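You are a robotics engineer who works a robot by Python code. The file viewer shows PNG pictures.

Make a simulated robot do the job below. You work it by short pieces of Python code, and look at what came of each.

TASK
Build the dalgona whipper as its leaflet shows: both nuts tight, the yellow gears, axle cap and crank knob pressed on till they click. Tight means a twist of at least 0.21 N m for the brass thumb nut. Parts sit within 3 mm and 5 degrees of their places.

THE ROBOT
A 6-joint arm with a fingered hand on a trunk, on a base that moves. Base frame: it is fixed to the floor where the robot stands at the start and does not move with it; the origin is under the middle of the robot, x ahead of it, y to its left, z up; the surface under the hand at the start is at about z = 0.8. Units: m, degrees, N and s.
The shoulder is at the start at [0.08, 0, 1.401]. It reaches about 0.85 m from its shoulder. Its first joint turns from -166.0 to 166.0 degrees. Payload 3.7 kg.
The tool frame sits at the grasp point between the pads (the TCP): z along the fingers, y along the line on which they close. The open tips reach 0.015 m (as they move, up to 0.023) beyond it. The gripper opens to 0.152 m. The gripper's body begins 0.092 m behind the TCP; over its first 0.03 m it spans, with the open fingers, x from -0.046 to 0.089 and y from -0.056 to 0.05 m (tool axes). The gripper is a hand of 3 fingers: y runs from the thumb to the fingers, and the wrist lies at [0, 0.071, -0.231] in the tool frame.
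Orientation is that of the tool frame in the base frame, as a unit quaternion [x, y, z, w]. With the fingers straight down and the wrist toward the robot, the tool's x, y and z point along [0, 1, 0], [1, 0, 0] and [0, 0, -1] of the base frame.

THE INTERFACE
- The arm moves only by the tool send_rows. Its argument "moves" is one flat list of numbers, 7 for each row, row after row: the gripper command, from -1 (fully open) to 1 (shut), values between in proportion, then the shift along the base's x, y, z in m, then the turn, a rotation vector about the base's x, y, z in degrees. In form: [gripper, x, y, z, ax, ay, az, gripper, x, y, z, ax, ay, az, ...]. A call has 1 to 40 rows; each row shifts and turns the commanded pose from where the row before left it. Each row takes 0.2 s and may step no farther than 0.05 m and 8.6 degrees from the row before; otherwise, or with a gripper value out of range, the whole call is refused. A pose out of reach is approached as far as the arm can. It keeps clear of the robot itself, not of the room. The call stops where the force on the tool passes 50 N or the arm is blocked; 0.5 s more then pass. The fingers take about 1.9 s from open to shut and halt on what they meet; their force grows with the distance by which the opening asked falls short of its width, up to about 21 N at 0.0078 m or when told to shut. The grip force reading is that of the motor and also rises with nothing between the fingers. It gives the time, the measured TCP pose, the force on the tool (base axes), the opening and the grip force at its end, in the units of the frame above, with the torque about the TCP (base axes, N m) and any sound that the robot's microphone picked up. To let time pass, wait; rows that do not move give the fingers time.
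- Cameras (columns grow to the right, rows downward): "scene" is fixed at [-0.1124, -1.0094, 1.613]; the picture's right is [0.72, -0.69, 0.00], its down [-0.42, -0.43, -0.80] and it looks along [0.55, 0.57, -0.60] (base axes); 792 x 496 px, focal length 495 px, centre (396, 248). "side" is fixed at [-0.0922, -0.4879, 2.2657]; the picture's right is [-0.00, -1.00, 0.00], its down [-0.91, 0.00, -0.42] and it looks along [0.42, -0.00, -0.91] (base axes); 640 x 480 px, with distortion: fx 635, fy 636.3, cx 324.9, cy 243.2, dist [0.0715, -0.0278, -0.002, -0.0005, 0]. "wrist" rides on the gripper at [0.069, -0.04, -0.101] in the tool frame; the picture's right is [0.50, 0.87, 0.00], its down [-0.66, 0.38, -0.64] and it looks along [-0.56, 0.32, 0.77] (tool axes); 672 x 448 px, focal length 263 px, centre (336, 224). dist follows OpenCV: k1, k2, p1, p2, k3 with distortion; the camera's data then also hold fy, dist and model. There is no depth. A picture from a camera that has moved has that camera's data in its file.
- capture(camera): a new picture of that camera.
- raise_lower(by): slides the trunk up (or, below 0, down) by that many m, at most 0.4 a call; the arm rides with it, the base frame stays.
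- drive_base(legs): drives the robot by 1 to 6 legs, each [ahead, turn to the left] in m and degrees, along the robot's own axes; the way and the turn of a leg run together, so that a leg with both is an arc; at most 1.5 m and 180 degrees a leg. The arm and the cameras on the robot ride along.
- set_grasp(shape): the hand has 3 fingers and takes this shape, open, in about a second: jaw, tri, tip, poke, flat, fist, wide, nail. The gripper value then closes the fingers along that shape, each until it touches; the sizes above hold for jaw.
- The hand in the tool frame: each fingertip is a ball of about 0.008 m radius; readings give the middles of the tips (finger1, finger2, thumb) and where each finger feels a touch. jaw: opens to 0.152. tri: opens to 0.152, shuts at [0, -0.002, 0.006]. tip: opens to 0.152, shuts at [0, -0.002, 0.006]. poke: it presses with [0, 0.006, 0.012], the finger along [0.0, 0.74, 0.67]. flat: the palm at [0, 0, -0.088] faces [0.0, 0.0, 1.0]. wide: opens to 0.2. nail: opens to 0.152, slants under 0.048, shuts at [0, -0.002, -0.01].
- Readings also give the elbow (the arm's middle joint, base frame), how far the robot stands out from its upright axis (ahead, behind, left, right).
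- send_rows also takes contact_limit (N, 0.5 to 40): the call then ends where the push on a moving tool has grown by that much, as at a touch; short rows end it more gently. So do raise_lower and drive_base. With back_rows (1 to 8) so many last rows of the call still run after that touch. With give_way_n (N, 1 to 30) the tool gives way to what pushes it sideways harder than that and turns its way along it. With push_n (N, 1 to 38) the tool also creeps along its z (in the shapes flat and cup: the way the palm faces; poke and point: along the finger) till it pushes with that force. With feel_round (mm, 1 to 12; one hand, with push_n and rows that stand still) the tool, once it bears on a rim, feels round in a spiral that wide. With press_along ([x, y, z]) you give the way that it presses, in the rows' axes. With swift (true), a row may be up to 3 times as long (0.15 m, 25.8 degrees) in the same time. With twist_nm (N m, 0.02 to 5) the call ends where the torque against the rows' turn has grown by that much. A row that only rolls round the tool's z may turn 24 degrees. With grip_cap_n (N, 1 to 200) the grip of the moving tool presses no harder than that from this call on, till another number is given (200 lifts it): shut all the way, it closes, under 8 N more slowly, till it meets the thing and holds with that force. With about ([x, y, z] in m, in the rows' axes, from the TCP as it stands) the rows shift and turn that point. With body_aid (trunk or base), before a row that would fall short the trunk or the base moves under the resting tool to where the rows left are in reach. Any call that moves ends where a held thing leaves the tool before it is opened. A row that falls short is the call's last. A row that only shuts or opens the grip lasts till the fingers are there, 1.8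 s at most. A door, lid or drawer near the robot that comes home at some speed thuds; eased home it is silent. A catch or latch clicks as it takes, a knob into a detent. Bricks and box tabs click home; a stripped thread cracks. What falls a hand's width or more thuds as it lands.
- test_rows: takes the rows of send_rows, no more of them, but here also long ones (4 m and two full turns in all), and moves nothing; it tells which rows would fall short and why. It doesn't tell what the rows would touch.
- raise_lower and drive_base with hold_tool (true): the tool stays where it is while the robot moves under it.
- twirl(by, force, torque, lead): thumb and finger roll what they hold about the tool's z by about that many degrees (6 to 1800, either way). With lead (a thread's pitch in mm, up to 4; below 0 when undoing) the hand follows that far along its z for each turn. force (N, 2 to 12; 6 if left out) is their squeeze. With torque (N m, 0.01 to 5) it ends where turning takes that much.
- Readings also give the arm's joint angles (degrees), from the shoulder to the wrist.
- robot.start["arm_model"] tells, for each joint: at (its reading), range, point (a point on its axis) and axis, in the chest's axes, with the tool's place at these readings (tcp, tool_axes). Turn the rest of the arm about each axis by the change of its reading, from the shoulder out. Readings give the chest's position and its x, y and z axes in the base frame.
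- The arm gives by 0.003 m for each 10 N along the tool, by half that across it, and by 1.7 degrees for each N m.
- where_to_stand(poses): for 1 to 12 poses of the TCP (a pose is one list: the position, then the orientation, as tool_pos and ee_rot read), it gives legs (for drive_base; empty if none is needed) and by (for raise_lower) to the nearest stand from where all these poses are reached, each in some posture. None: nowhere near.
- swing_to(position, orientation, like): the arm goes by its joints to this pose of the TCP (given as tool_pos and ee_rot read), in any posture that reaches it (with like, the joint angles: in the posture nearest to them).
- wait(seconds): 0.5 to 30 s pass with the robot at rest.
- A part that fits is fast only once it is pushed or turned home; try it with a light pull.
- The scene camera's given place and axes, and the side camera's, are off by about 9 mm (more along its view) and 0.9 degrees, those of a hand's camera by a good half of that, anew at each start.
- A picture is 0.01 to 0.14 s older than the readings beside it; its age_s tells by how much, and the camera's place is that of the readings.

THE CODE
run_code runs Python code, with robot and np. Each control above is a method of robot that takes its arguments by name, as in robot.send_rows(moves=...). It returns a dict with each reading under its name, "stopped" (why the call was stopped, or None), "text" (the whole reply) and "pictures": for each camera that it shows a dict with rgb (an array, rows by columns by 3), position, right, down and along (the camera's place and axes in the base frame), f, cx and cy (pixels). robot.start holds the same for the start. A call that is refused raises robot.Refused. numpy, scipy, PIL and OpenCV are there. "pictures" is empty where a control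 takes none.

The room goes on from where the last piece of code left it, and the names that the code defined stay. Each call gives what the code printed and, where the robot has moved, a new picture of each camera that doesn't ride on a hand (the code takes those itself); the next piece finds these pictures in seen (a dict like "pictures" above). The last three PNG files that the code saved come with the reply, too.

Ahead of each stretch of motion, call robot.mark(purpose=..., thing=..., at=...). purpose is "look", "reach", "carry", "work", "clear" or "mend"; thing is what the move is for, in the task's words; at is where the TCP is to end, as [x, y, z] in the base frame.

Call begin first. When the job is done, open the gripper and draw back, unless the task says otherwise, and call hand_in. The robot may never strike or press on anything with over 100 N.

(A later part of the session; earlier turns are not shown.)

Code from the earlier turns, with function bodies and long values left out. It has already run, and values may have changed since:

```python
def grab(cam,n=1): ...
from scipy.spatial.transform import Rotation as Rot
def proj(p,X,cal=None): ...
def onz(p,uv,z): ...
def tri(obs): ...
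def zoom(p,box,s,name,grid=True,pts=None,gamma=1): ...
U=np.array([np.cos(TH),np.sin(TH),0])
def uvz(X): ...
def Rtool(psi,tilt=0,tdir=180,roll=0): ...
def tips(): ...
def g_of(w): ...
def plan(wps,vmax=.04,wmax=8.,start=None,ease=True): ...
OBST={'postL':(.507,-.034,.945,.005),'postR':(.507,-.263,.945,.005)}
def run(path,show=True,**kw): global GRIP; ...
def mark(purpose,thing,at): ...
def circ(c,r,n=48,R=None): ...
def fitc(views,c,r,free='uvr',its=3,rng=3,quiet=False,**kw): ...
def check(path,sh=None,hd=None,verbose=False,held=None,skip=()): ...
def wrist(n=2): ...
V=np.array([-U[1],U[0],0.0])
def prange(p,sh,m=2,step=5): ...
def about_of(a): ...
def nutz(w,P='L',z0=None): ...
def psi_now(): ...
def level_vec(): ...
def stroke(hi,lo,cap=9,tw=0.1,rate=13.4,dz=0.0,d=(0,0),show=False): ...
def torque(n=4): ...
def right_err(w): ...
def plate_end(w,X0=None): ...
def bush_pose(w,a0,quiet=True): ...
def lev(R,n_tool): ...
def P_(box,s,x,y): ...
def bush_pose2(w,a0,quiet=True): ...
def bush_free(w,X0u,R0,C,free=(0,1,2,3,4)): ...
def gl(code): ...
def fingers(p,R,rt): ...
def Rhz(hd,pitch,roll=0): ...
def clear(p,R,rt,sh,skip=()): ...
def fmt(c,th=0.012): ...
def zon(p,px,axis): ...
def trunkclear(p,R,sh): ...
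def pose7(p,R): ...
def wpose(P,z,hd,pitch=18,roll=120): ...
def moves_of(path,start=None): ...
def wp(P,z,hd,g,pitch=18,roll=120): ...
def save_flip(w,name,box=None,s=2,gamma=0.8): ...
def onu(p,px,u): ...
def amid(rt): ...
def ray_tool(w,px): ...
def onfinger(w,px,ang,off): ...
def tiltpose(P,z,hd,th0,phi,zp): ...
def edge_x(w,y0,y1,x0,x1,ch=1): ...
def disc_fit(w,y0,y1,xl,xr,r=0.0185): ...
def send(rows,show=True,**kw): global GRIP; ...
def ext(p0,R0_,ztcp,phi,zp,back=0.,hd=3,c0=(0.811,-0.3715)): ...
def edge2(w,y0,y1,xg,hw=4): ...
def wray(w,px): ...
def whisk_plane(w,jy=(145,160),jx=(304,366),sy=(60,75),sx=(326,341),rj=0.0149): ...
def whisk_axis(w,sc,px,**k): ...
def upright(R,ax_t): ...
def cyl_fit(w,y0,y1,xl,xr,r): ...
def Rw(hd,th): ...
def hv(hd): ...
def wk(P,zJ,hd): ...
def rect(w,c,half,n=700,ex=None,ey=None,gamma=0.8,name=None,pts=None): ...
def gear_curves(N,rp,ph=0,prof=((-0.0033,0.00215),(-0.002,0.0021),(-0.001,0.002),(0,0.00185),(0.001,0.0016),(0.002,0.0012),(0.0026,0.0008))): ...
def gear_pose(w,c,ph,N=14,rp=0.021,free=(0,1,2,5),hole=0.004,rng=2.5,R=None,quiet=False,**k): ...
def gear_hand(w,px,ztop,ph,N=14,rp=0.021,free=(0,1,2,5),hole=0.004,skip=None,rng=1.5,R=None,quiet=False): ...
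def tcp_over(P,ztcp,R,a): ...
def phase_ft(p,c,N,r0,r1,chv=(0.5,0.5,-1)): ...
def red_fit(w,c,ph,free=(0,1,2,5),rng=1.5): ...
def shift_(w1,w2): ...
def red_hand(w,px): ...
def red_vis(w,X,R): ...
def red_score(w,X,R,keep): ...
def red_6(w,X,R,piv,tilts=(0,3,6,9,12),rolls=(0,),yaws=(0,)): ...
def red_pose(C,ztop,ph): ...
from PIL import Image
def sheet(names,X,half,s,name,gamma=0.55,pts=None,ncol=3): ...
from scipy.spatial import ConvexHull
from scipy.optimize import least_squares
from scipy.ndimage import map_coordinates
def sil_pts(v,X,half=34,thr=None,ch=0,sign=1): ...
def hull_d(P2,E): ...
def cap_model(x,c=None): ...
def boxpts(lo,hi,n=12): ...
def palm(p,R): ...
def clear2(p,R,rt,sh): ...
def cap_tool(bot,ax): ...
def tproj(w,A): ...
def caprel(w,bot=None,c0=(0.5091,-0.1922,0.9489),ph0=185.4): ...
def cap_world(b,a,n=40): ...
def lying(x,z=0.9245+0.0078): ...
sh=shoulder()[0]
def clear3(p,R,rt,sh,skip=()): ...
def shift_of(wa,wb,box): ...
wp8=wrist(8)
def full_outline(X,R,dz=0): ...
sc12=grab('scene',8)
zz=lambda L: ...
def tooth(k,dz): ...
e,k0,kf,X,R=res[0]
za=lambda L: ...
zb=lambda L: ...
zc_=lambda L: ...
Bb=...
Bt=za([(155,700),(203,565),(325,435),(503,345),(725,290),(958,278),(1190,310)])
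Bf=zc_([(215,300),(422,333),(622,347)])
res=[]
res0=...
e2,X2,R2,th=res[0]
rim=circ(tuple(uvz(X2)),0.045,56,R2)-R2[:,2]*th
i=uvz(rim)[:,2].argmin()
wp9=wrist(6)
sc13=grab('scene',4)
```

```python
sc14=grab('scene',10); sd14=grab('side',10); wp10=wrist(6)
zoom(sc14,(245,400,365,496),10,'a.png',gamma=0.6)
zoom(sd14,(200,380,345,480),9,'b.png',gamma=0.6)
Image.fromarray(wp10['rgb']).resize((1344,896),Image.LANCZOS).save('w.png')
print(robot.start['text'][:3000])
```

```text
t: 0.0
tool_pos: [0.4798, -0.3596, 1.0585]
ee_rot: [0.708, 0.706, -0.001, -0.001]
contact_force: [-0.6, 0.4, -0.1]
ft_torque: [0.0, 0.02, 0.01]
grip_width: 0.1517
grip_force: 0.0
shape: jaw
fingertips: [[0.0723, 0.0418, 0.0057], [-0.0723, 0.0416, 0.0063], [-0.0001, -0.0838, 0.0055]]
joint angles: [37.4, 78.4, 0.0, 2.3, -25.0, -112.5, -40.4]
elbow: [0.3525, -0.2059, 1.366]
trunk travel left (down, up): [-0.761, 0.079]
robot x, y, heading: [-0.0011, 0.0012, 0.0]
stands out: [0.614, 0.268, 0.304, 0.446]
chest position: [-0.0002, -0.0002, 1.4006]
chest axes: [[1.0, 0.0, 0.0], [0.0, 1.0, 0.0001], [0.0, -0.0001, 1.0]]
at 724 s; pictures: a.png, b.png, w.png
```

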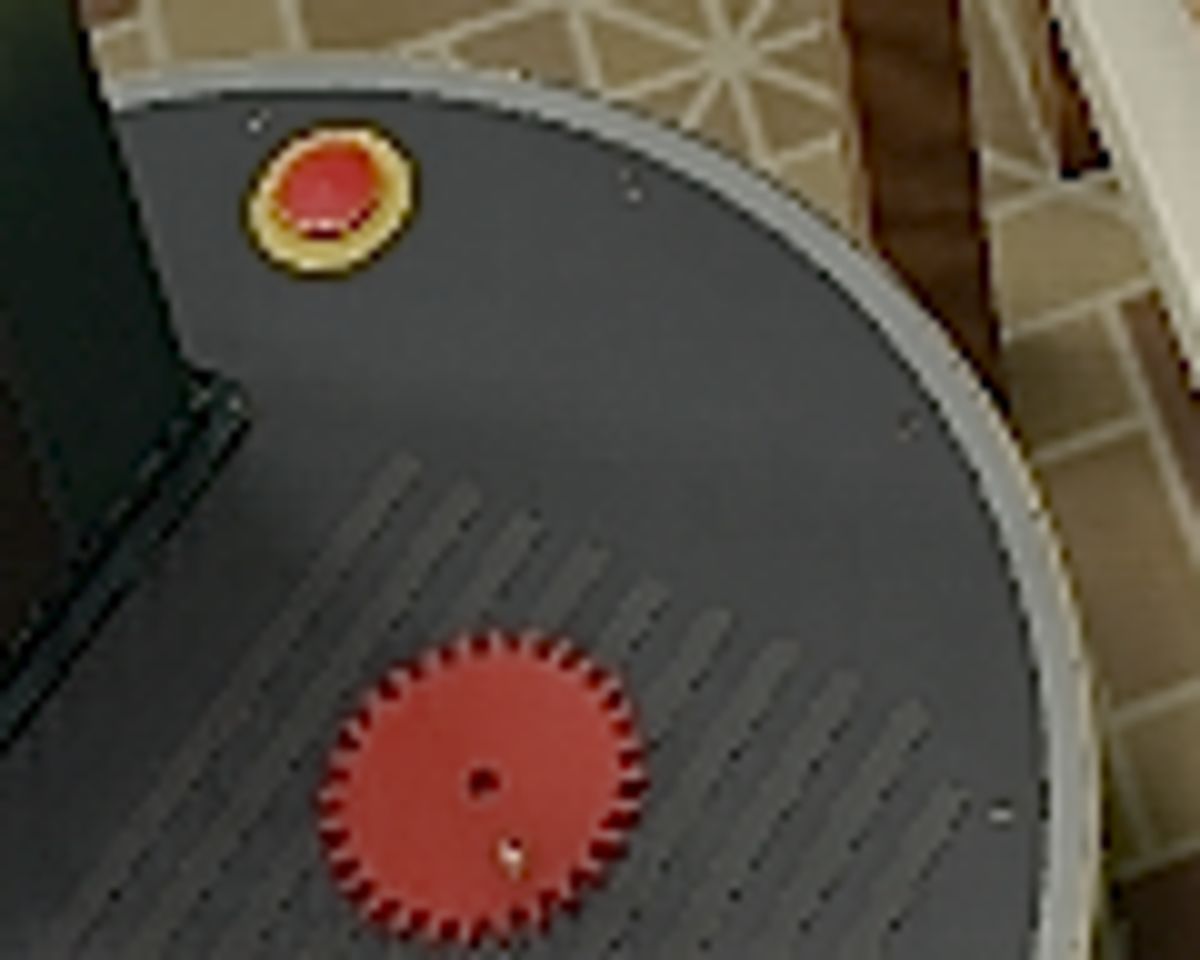

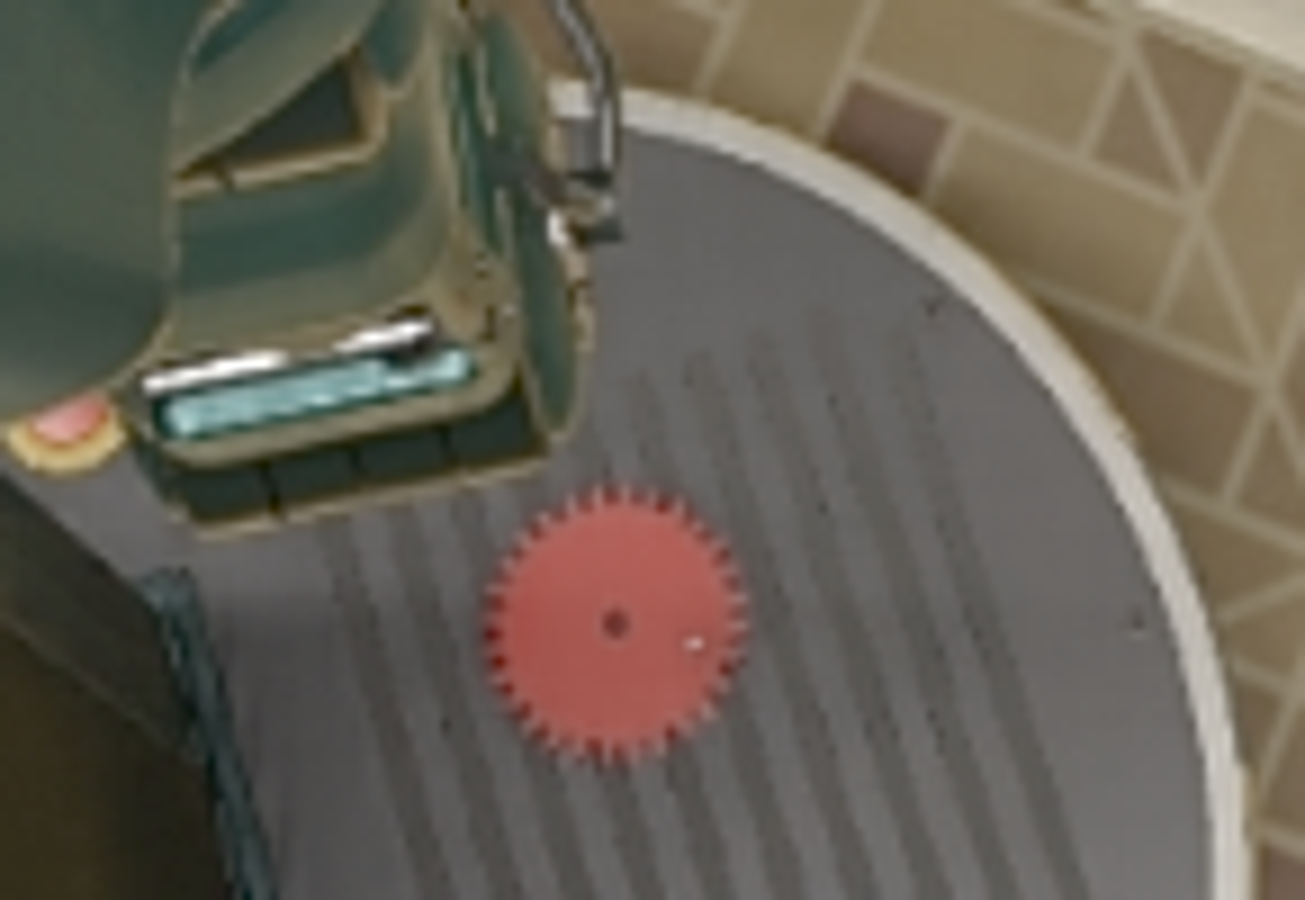

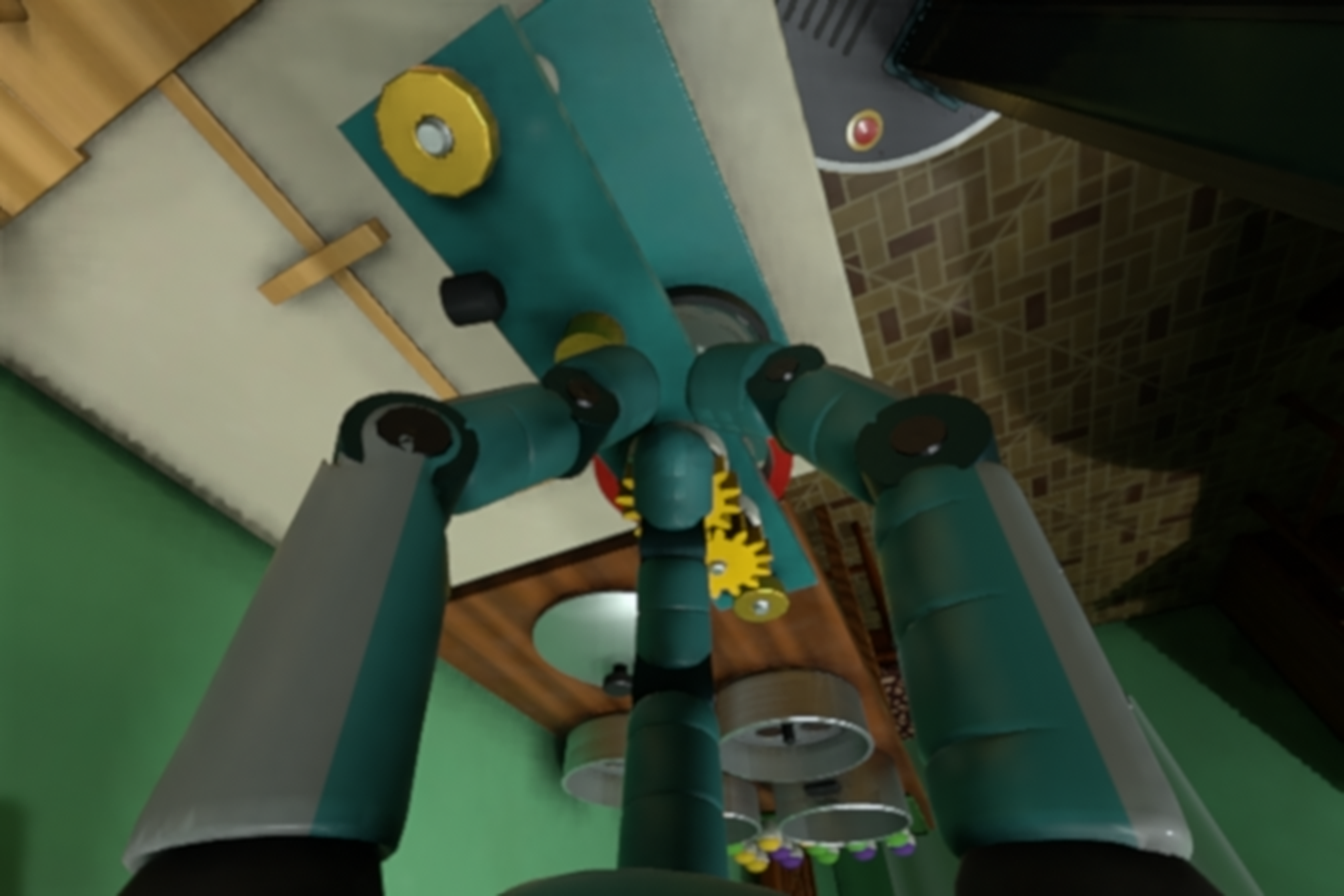

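```python
gs=np.array([245+484/10-.5,400+779/10-.5]); gd=np.array([200+616/9-.5,380+624/9-.5])
GD=tri([(sc14,gs),(sd14,gd)]); print(GD,uvz(GD),proj(sc14,GD[None])-gs,proj(sd14,GD[None])-gd)
ps=np.array([245+511/10-.5,400+853/10-.5]); pd=np.array([200+695/9-.5,380+642/9-.5])
PD=tri([(sc14,ps),(sd14,pd)]); print(PD,uvz(PD),np.linalg.norm((PD-GD)[:2]))
hd=np.radians(-70.5); F=np.array([np.cos(hd),np.sin(hd),0]); Lf=np.array([-np.sin(hd),np.cos(hd),0]); B0=np.array([0.0895,-0.2526,0])
print('robot frame: gear',(GD-B0)@F,(GD-B0)@Lf,'pin',(PD-B0)@F,(PD-B0)@Lf)
# scale check from gear diameter
for cam,d in ((sd14,262/9),(sc14,335/10)):
    print('depth from size',0.09*cam['f']/d,'tri depth',(GD-cam['position'])@cam['along'])
# trunk foot corners and deck rim
zd=GD[2]-0.01
for px in [(245+250/10,400+405/10),(245+0,400+750/10)]: X=onz(sc14,np.array(px),zd); print('foot',(X-B0)@F,(X-B0)@Lf)
for px in [(245+400/10,400+62/10),(245+900/10,400+280/10),(245+1100/10,400+750/10)]: X=onz(sc14,np.array(px),zd); print('rim',(X-B0)@F,(X-B0)@Lf,np.linalg.norm((X-B0)[:2]))
print(robot.start['arm_model'])
```

```text
[ 0.1659 -0.3029  0.2566] [ 0.2614 -0.2256  0.2566] [[-0.0817  0.0545]] [[ 0.0178 -0.0881]]
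[ 0.1581 -0.3302  0.2655] [ 0.2637 -0.2539  0.2655] 0.028392473976454564
robot frame: gear 0.072892662951665 0.05520619195754075 pin 0.09604367558026312 0.03876955018453435
depth from size 1.9631679389312977 tri depth 1.932169130225865
depth from size 1.3293134328358207 tri depth 1.3782459813945425
foot -0.06010288766928123 0.12250145729456109
foot -0.05778699427249779 0.005226661595496599
rim -0.09110276530766769 0.24006596197730182 0.2567710652444922
rim 0.09384126105249166 0.24380862523493846 0.2612447664832208
rim 0.22310615869720918 0.1420612216944079 0.26449527171186255
{'at': [37.4, 78.41, 0.0, 2.29, -24.99, -112.52, -40.45], 'range': [[-164.0, 164.0], [-66.0, 124.0], [0.0, 0.0], [2.0, 147.0], [-164.0, 164.0], [-115.0, 55.0], [-172.0, 172.0]], 'point': [[0.0799, 0.0002, 0.0983], [0.0799, 0.0002, 0.0001], [0.1596, -0.0607, -0.0205], [0.3511, -0.2072, -0.0341], [0.4123, -0.2539, -0.0822], [0.5518, -0.3606, -0.111], [0.5067, -0.3605, -0.1645]], 'axis': [[0.0, -0.0001, -1.0], [-0.6074, -0.7944, 0.0001], [0.0, 0.0, 0.0], [-0.6074, -0.7944, 0.0001], [0.784, -0.5994, -0.1615], [-0.4963, -0.7614, 0.417], [-0.6448, 0.0016, -0.7644]], 'slides': [False, False, False, False, False, False, False], 'tcp': [0.4805, -0.3602, -0.3414], 'tool_axes': [[0.0005, 1.0, 0.0017], [1.0, -0.0005, -0.0026], [-0.0026, 0.0017, -1.0]]}
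at 724 s; pictures: none, as the robot has not moved
```

```python
def cap_world(b,a,n=40,r=0.0074,L=0.0148):
    e1=np.cross(a,[0.01,0.02,1]); e1/=np.linalg.norm(e1); e2=np.cross(a,e1); t=np.linspace(0,2*np.pi,n,endpoint=False); C=np.cos(t)[:,None]*e1+np.sin(t)[:,None]*e2
    return np.vstack([b+r*C,b-a*(L-0.0031)+r*C,b-a*L+(r-0.0028)*C])
def dark_edge(w,px,half=26):
    s=6; x0,y0=int(px[0]-half),int(px[1]-half); im=w['rgb'][y0:y0+2*half,x0:x0+2*half].astype(np.float32)
    g=im[...,1]; cen=g[half-3:half+3,half-3:half+3].mean(); E=[]
    for t in np.linspace(0,2*np.pi,60,endpoint=False):
        rr=np.arange(4,half-2,0.2); p=np.array([px[0]-x0,px[1]-y0])+rr[:,None]*np.array([np.cos(t),np.sin(t)])
        val=map_coordinates(g,[p[:,1],p[:,0]],order=3); d=np.gradient(val); i=d.argmax(); E.append(p[i]+[x0,y0])
    return np.array(E)
Ec=dark_edge(wp10,(236,148.5))
def f(x):
    b,a=lying(x,0.9245+x[3]); return hull_d(proj(wp10,cap_world(b,a,r=x[3],L=x[4])),Ec)
s=least_squares(f,[0.5357,-0.234,-21,0.0074,0.0148],x_scale=[.001,.001,3,.001,.001],loss='cauchy',f_scale=.4); xl=s.x; print(xl,np.median(np.abs(s.fun)))
b_,a_=lying(xl,0.9245+xl[3]); print('mouth',uvz(b_),'top',uvz(b_-a_*xl[4]))
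print(fitc(wp10,(0.5083,-0.2646,0.9375),0.0145,free='uvr'))
zoom(wp10,(175,20,295,180),6,'a.png',gamma=0.5,pts=np.vstack([proj(wp10,cap_world(b_,a_,r=xl[3],L=xl[4])),proj(wp10,circ((0.5083,-0.2646,0.9375),0.0145))]))
for psi in (-140,-90,-50,0,40,90,180):
    R=Rtool(psi); p=np.array([PD[0],PD[1],0.2566+0.0165])
    o=robot.where_to_stand(poses=[[*map(float,p),*map(float,Rot.from_matrix(R).as_quat())]]); print(psi,o['text'][:200])
```

```text
[  0.5374  -0.2267 -17.1776   0.0076   0.0155] 0.10319844458184946
mouth [ 0.5374 -0.2267  0.9321] top [ 0.5226 -0.2221  0.9321]
fit [ 0.508  -0.2637  0.9375  0.0136] n [68] med res 0.28
[ 0.508  -0.2638  0.9375  0.0136]
-140 legs: []
by: -0.5
-90 legs: [[0.075, 0.0]]
by: -0.5
-50 legs: []
by: -0.6
0 legs: []
by: -0.5
40 legs: []
by: -0.5
90 legs: []
by: -0.5
180 legs: []
by: -0.5
at 724 s; pictures: scene, side, a.png
```

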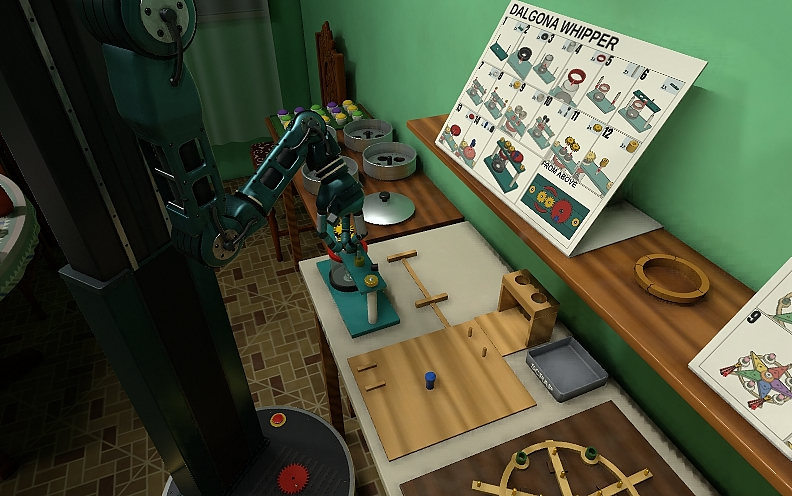

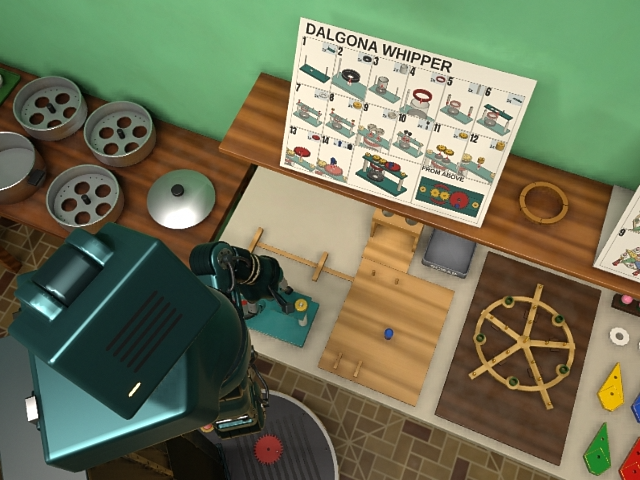

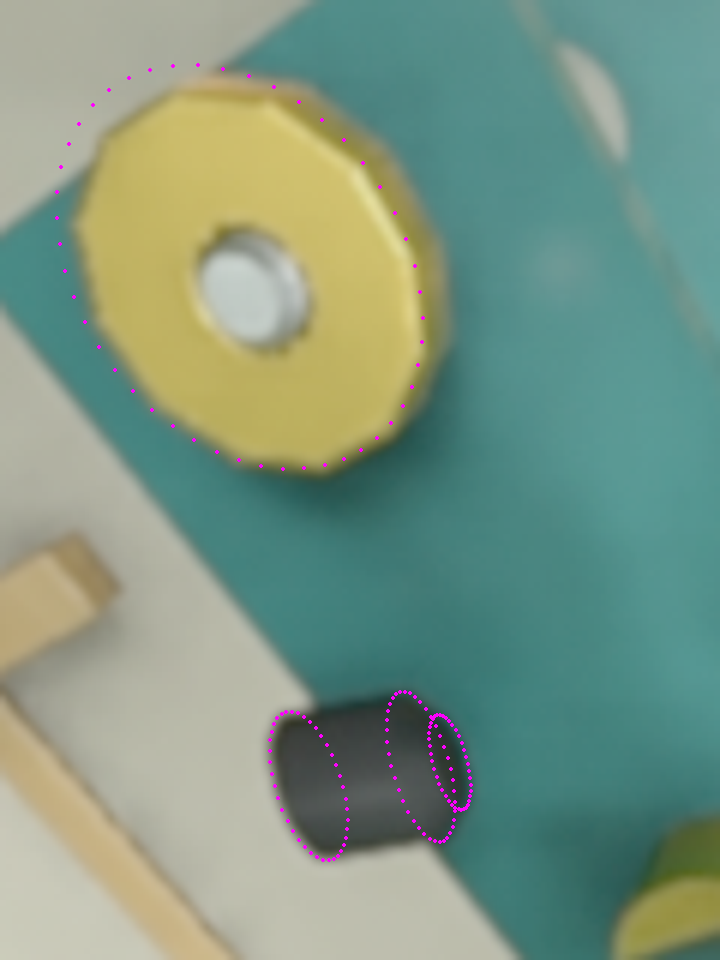

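```python
Pm=cap_world(b_,a_,r=xl[3],L=xl[4])
sheet(['wc11','wp1','wp3','wp4','wp8','wp10'],b_-a_*0.007,30,7,'a.png',gamma=0.5,pts=Pm)
```

```text
at 724 s; pictures: a.png
```

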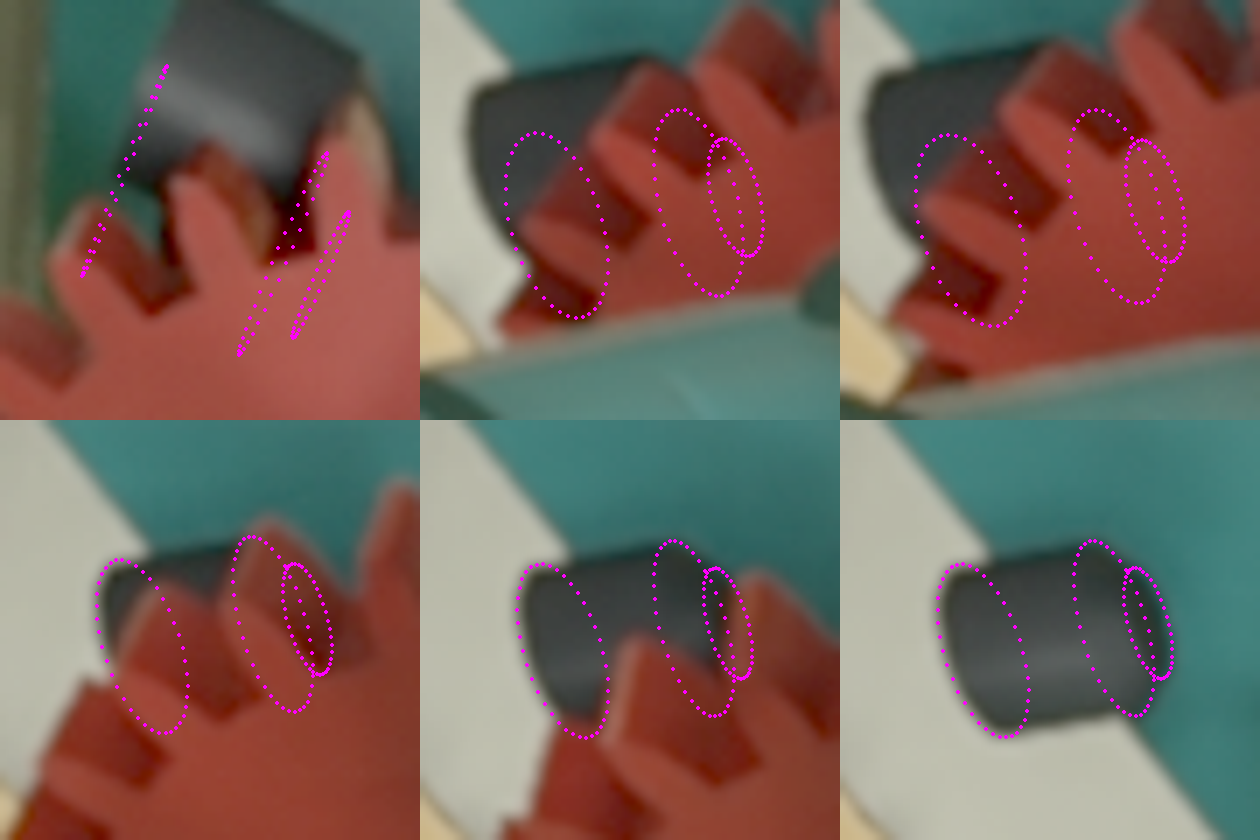

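```python
OBST.pop('red'); OBST.pop('pin'); OBST['axle']=(0.509,-0.1922,0.960,0.004); OBST['spacer']=(0.509,-0.1922,0.940,0.011)
mark('mend','axle cap',(0.5202,-0.2214,0.939))
for z in (0.939,0.955,0.97,0.985): print(z,prange((0.5202,-0.2214,z),sh,step=1))
gO2=g_of(0.027)
path=plan([((0.505,-0.211,0.985),Rtool(118),gO2),((0.519,-0.2212,0.968),Rtool(110),gO2),((0.5202,-0.2214,0.956),Rtool(106),gO2)],vmax=0.012)
check(path,verbose=True); print(robot.test_rows(moves=moves_of(path))['text'][:200])
```

```text
0.939 [(95, 181), (196, 283)]
0.955 [(99, 180), (197, 278)]
0.97 [(103, 180), (197, 274)]
0.985 [(107, 180), (197, 270)]
[ 0.483 -0.194  0.989] [ -80.   -4.    0.  122.  -43. -110. -110.] [0.155 0.227 0.021 5.452] axle
[ 0.493 -0.201  0.988] [ -78.   -3.    0.  121.  -42. -109. -110.] [0.146 0.226 0.014 5.983] axle
[ 0.502 -0.208  0.986] [ -76.   -2.    0.  119.  -43. -108. -110.] [0.137 0.224 0.011 6.518] axle
[ 0.51  -0.215  0.982] [ -74.   -1.    0.  116.  -43. -108. -108.] [0.13  0.22  0.01  6.552] axle
[ 0.517 -0.22   0.973] [ -73.    0.    0.  113.  -43. -108. -105.] [0.125 0.211 0.012 6.771] axle
[ 0.52  -0.221  0.962] [ -72.    1.    0.  110.  -43. -109. -101.] [0.126 0.2   0.013 6.426] spacer
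[ 0.52  -0.221  0.956] [ -72.    1.    0.  109.  -42. -109.  -98.] [0.127 0.194 0.009 6.292] spacer
rows 7 min shelf,table,obst,margin [0.125 0.194 0.009 5.452] {'postR': 0.017, 'plate': 0.016, 'axle': 0.01, 'nutR': 0.01, 'spacer': 0.009} max dq [2. 1. 0. 3. 0. 1. 5.] end q [ -72.    1.    0.  109.  -42. -109.  -98.]
every row is in reach
fingertips at the last pose, as now bent (base frame): [[0.399, -0.383, 0.952], [0.421, -0.385, 0.952], [0.408, -0.403, 0.952]]
at 724 s; pictures: scene, side
```

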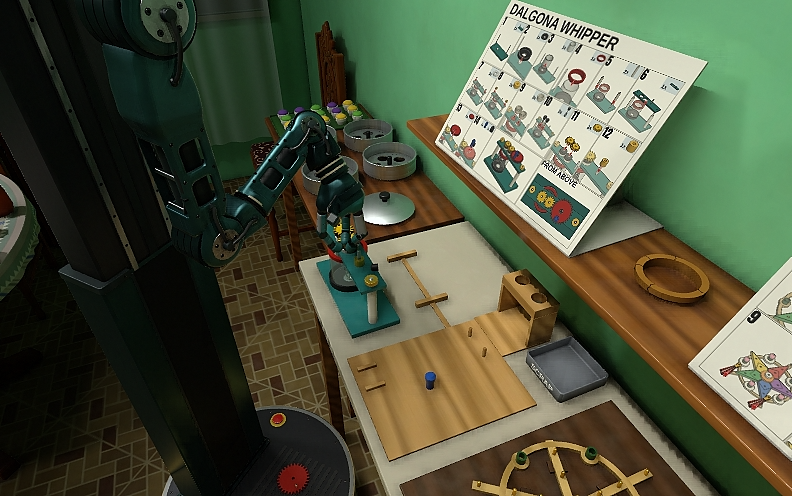

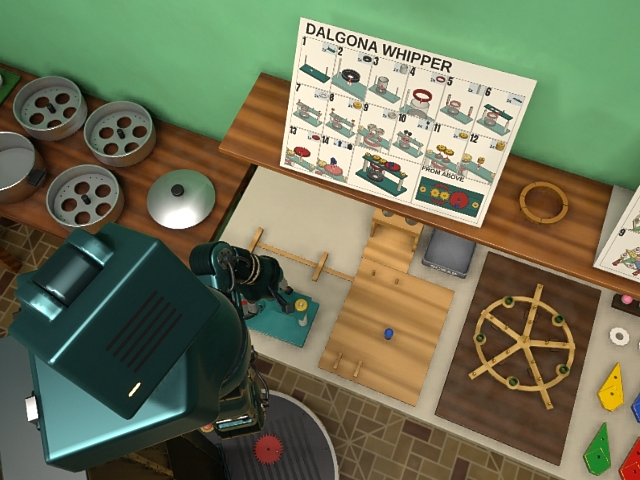

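```python
r=run(path)
wq1=wrist(6)
Image.fromarray(wq1['rgb']).resize((1344,896),Image.LANCZOS).save('w.png')
zoom(wq1,(250,130,400,280),6,'a.png',gamma=0.5,pts=proj(wq1,Pm)); print(uvz(tips()))
```

```text
t 725.9 stop None | uvz [ 0.5196 -0.2227  0.9581] psi 105.9 zaxis [-0.003 -0.003 -1.   ] F [ 0.1 -0.1  0.6] T [ 0.022 -0.002  0.01 ] w 0.0272 gf 0.1 q [-72.0, 1.1, 0.0, 108.3, -42.5, -108.7, -98.5] ch 1.473
    fingertips: [[0.0188, 0.0114, 0.0062], [-0.0191, 0.0109, 0.0058], [-0.0004, -0.0221, 0.0063]]
    joints allow a turn about the tool's z of: [10.0, -70.0]
[[ 0.4994 -0.2167  0.9511]
 [ 0.536  -0.2068  0.9514]
 [ 0.5271 -0.2437  0.9511]]
at 726 s; pictures: scene, side, w.png, a.png
```

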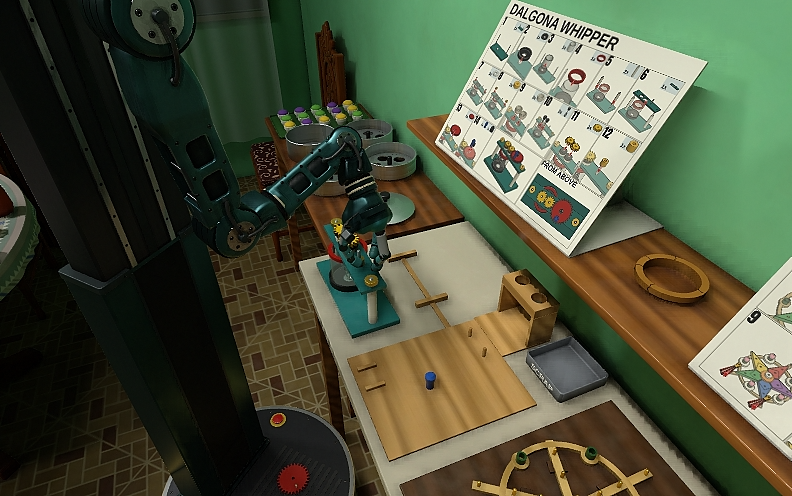

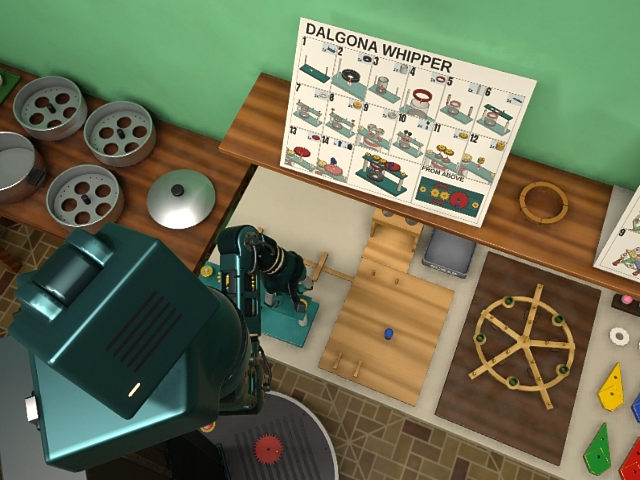

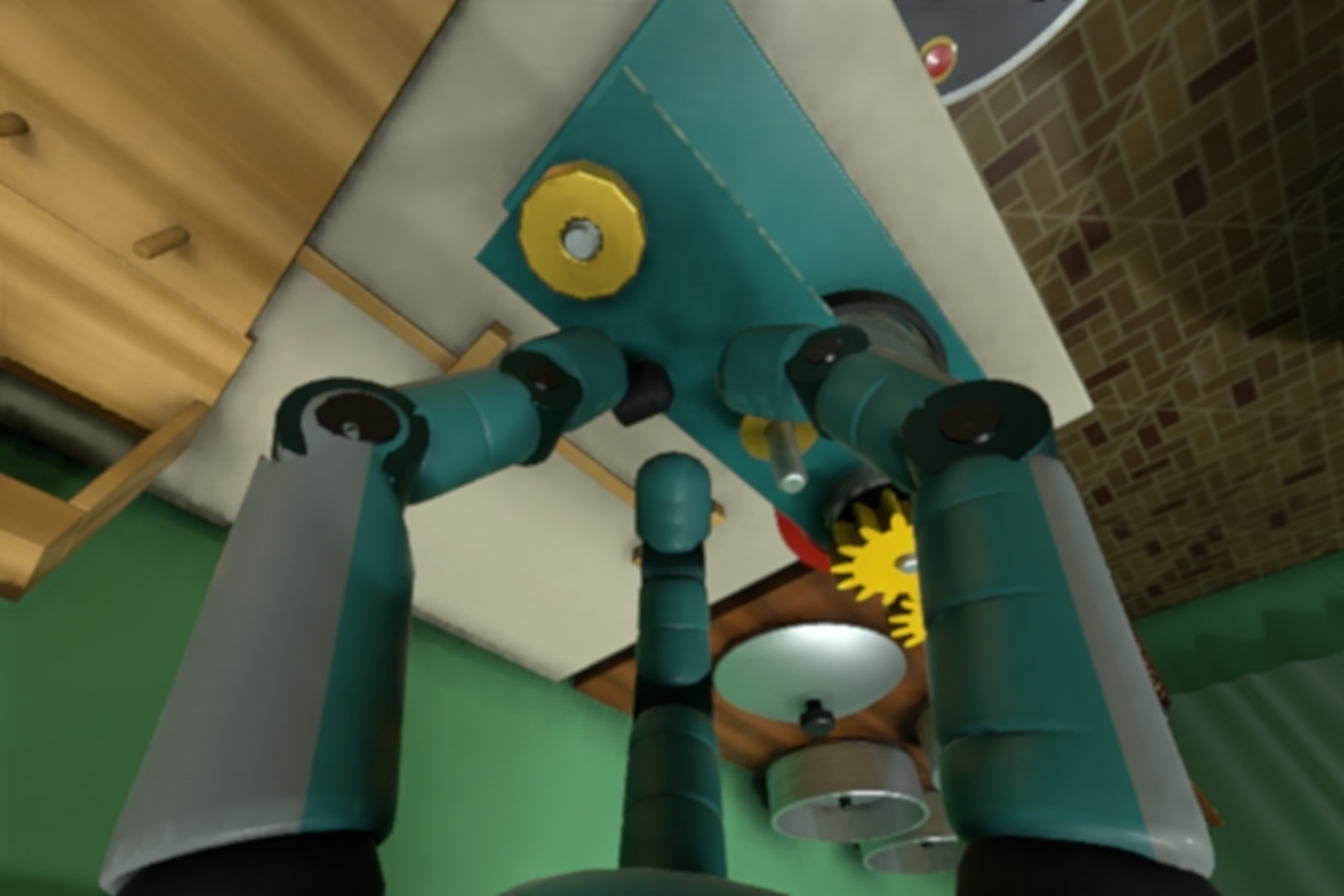

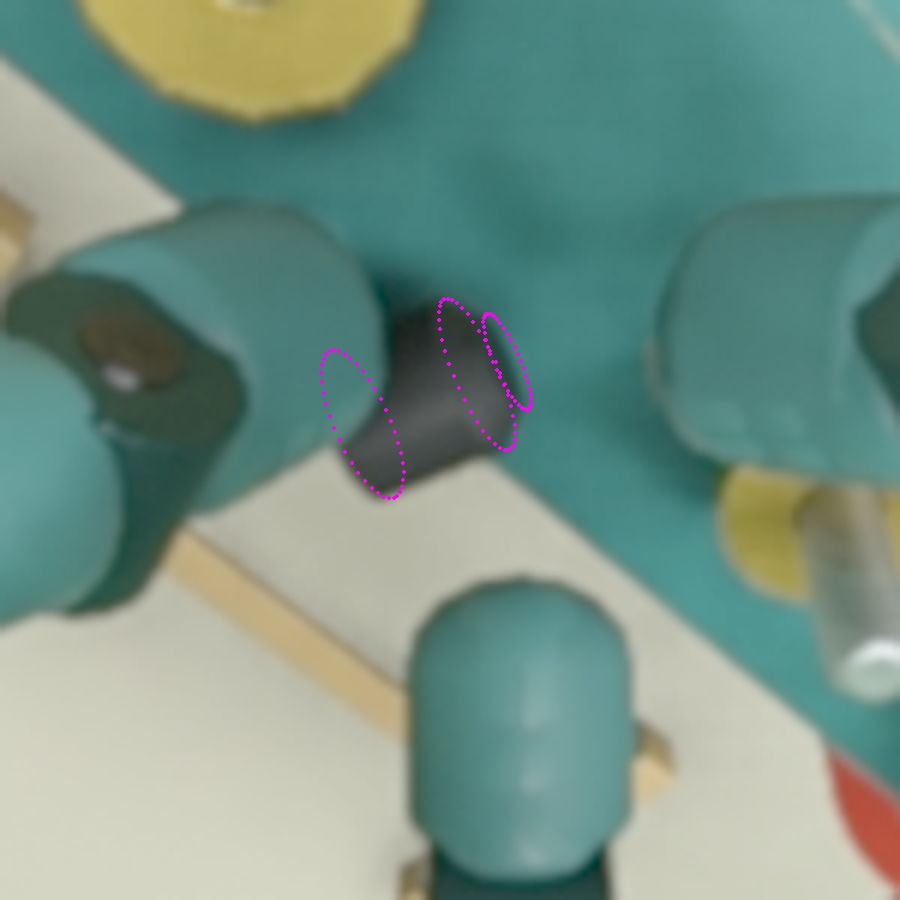

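```python
print(uvz(wq1['tool'][0]))
path=plan([((0.5207,-0.2216,0.948),Rtool(103.5),gO2),((0.5207,-0.2216,0.9385),Rtool(103.5),gO2)],vmax=0.004)
r=run(path,contact_limit=2)
wq2=wrist(6)
def capfit_img(w,x0,px=None):
    b,a=lying(x0,0.9245+0.0076); return proj(w,cap_world(b,a,r=0.0076,L=0.0155))
zoom(wq2,(250,140,400,290),6,'a.png',gamma=0.5,pts=proj(wq2,Pm)); print(uvz(tips()),uvz(wq2['tool'][0]))
```

```text
[ 0.5206 -0.2225  0.9573]
t 727.4 stop None | uvz [ 0.5213 -0.2232  0.9386] psi 103.8 zaxis [-0.003 -0.003 -1.   ] F [0.  0.5 0.9] T [-0.022  0.002 -0.02 ] w 0.0272 gf 0.0 q [-72.1, 1.1, 0.0, 104.5, -41.9, -107.3, -94.0] ch 1.473
    fingertips: [[0.0188, 0.0114, 0.0062], [-0.0191, 0.0109, 0.0058], [-0.0004, -0.0221, 0.0063]]
    joints allow a turn about the tool's z of: [10.0, -80.0]
[[ 0.4997 -0.2157  0.9326]
 [ 0.5366 -0.2071  0.9329]
 [ 0.5263 -0.2436  0.9325]] [ 0.5207 -0.2223  0.9388]
at 728 s; pictures: scene, side, a.png
```

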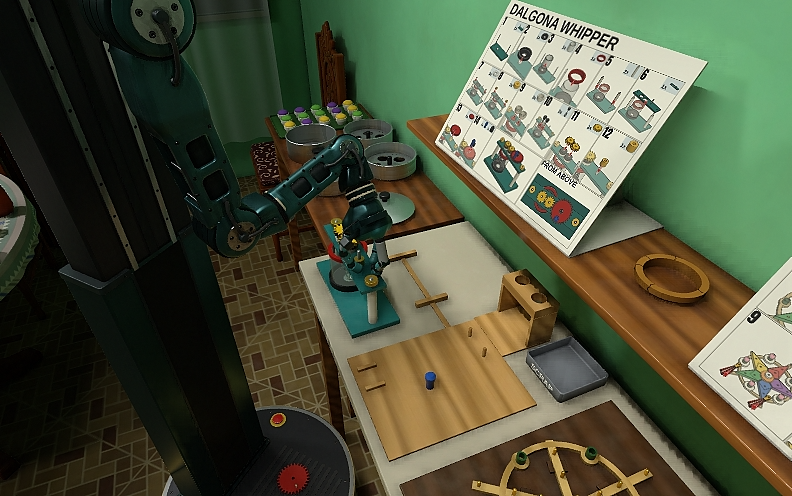

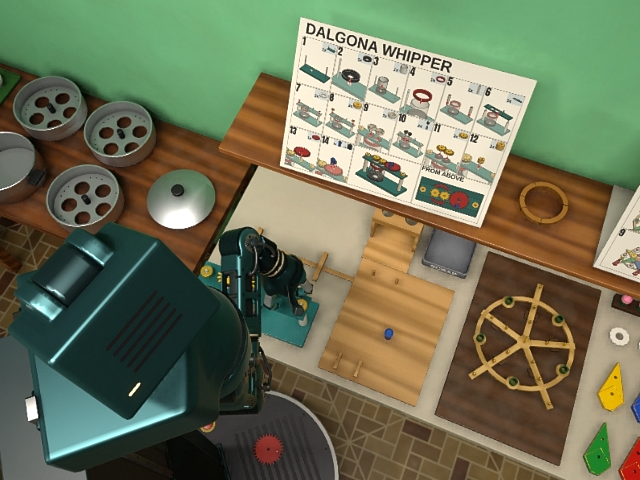

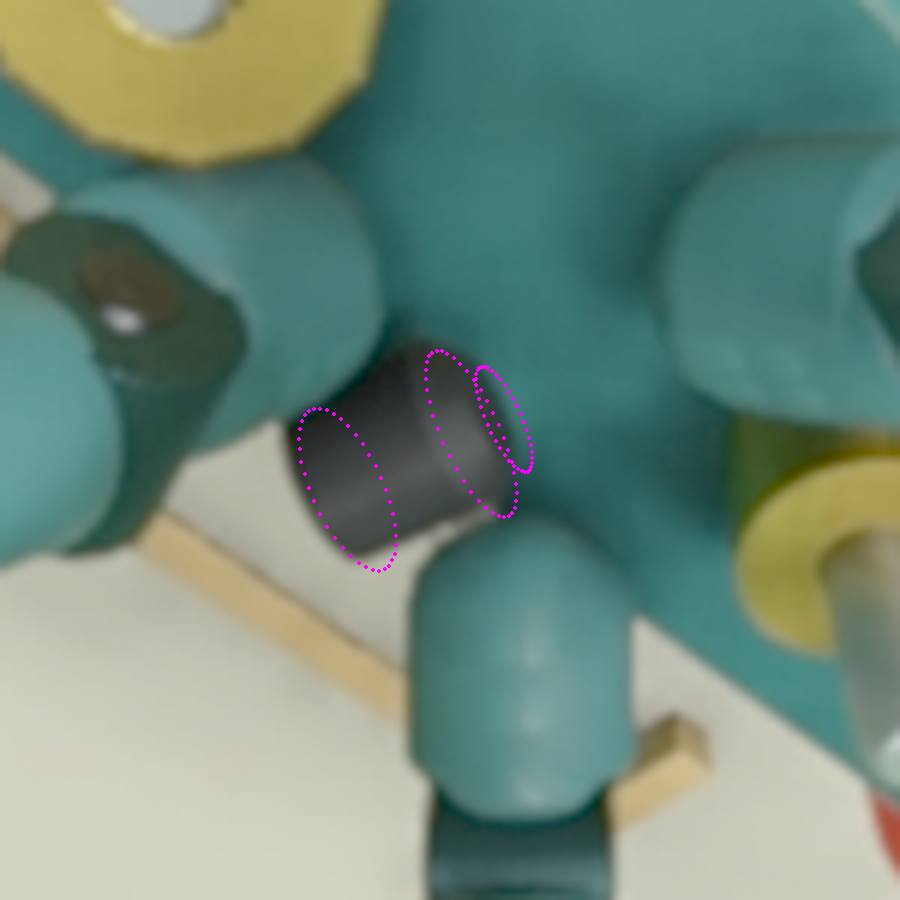

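```python
def edge_snap(w,P2,rng=3.5):
    h=ConvexHull(P2); Vt=P2[h.vertices]; cen=Vt.mean(0); E=[]
    g=w['rgb'][...,1].astype(float)
    for i in range(len(Vt)):
        a,b=Vt[i],Vt[(i+1)%len(Vt)]; L_=np.linalg.norm(b-a); n=np.array([(b-a)[1],-(b-a)[0]])/L_
        if n@(a-cen)<0: n=-n
        for t in np.arange(0,L_,1.5):
            p=a+(b-a)*t/L_; ss=np.arange(-rng,rng+.01,0.1); Q=p+ss[:,None]*n; val=map_coordinates(g,[Q[:,1],Q[:,0]],order=3); d=np.gradient(val); k=d.argmax()
            if 2<k<len(ss)-3 and d[k]>0.35: E.append(Q[k])
    return np.array(E)
def mk(x): return cap_world(*lying(x,x[3]),r=0.0076,L=0.0155)
x0=np.array([0.5378,-0.2272,-17,0.9315])
vs=[wp10,wq1,wq2]; Es=[edge_snap(w_,proj(w_,mk(x0))) for w_ in vs]
s=least_squares(lambda x:np.concatenate([hull_d(proj(w_,mk(x)),E) for w_,E in zip(vs,Es)]),x0,x_scale=[.001,.001,3,.001],loss='cauchy',f_scale=.4); print(s.x,np.median(np.abs(s.fun)))
for z in (0.9321,0.9311,0.9301):
    s2=least_squares(lambda x:hull_d(proj(wq2,mk([*x,z])),Es[2]),x0[:3],x_scale=[.001,.001,3],loss='cauchy',f_scale=.4); b,a=lying(s2.x,z)
    pT,RT=wq2['tool']; top=RT.T@(b-a*0.0155-pT); d1=np.array([0.866,0.5,0]); d2=np.array([-0.5,0.866,0])
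    print(z,s2.x.round(4),np.median(np.abs(s2.fun)).round(2),'top along finger1, lateral',(top@d1*1000).round(1),(top@d2*1000).round(1),'mouth lateral',((RT.T@(b-pT))@d2*1000).round(1))
print(fitc([wq2],(0.508,-0.2638,0.9375),0.0138,free='uvz'),fitc([wq1],(0.508,-0.2638,0.9375),0.0138,free='uvz'),fitc([wp10],(0.508,-0.2638,0.9375),0.0138,free='uvz'))
```

```text
[  0.5397  -0.2259 -15.5288   0.9285] 0.5910061225484924
0.9321 [  0.5376  -0.2285 -17.0799] 0.14 top along finger1, lateral -2.5 -1.0 mouth lateral -1.3
0.9311 [  0.5383  -0.2279 -15.6774] 0.14 top along finger1, lateral -3.0 -0.6 mouth lateral -0.4
0.9301 [  0.539   -0.2272 -14.4128] 0.21 top along finger1, lateral -3.5 -0.1 mouth lateral 0.3
fit [ 0.5096 -0.2648  0.9343  0.0138] n [72] med res 0.29
fit [ 0.5093 -0.2638  0.9349  0.0138] n [72] med res 0.27
fit [ 0.5091 -0.2638  0.9349  0.0138] n [69] med res 0.31
[ 0.5096 -0.2648  0.9343  0.0138] [ 0.5093 -0.2638  0.9349  0.0138] [ 0.5091 -0.2638  0.9349  0.0138]
at 728 s; pictures: none, as the robot has not moved
```

```python
gQ=g_of(0.0140)
r=send([(gO2,(0,0,-0.0005)),(gO2,(0,0,0)),(gQ,(0,0,0)),(gQ,(0,0,0))],grip_cap_n=4,push_n=2)
wq3=wrist(6)
zoom(wq3,(250,140,400,290),6,'a.png',gamma=0.5); print(uvz(tips()),uvz(wq3['tool'][0]))
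```

```text
t 729.2 stop None | uvz [ 0.5196 -0.222   0.9376] psi 103.7 zaxis [-0.003 -0.003 -1.   ] F [-0.5  1.4  3.9] T [-0.043 -0.027  0.03 ] w 0.0178 gf 3.6 q [-72.1, 1.0, 0.0, 104.3, -41.8, -107.1, -93.8] ch 1.473
    mean force: [-0.48, -0.07, 2.41]
    fingertips: [[0.0116, 0.007, 0.0042], [-0.0133, 0.0074, 0.0047], [0.0001, -0.0148, 0.0052]]
    joints allow a turn about the tool's z of: [10.0, -80.0]
[[ 0.5066 -0.2178  0.9336]
 [ 0.5307 -0.2115  0.933 ]
 [ 0.523  -0.2363  0.9325]] [ 0.5196 -0.2219  0.9377]
at 730 s; pictures: scene, side, a.png
```

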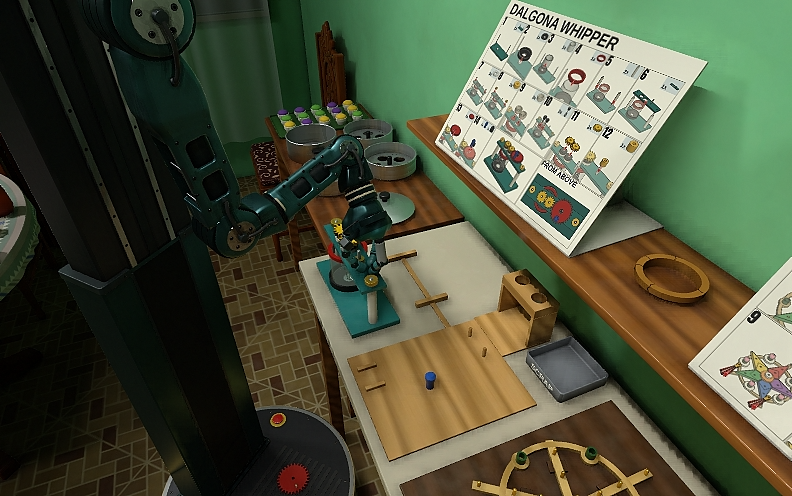

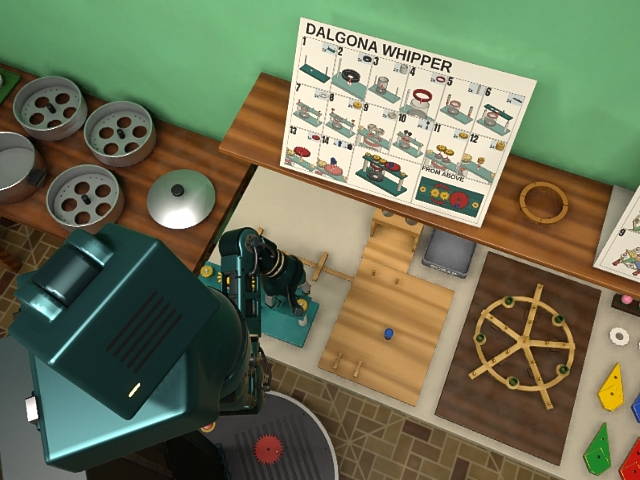

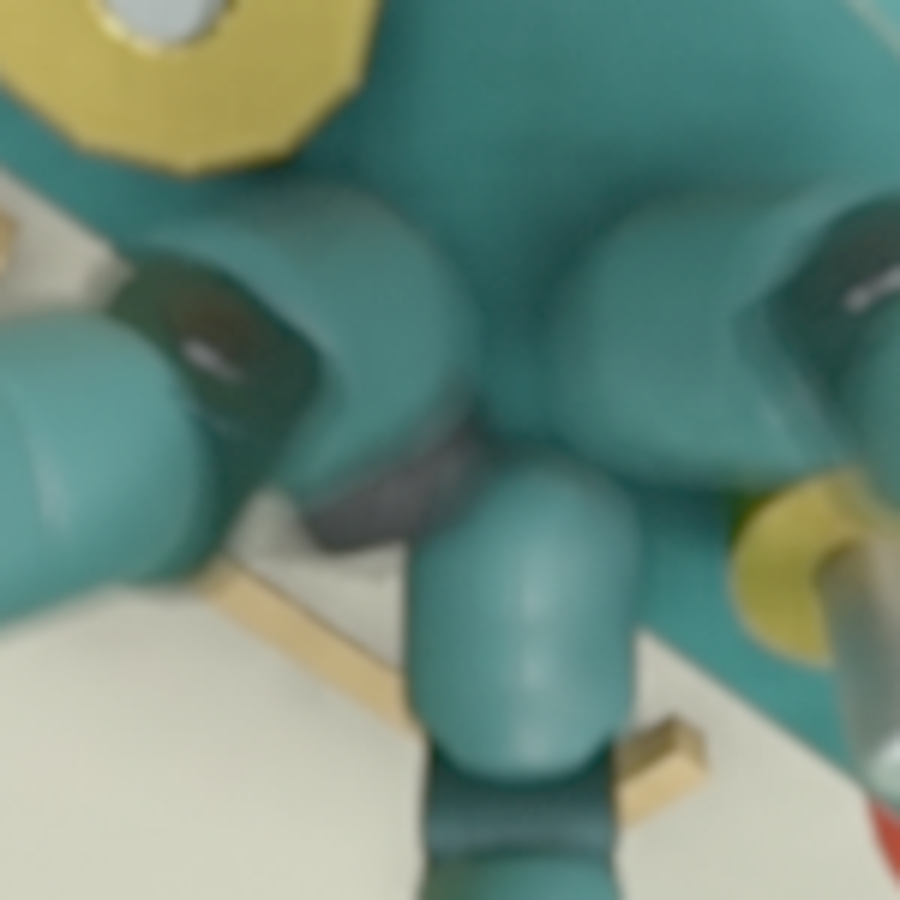

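```python
wq4=wrist(1); sc15=grab('scene',2)
Image.fromarray(wq4['rgb']).resize((1344,896),Image.LANCZOS).save('w.png')
zoom(sc15,(300,215,480,365),6,'b.png',gamma=0.7)
```

```text
at 730 s; pictures: w.png, b.png
```

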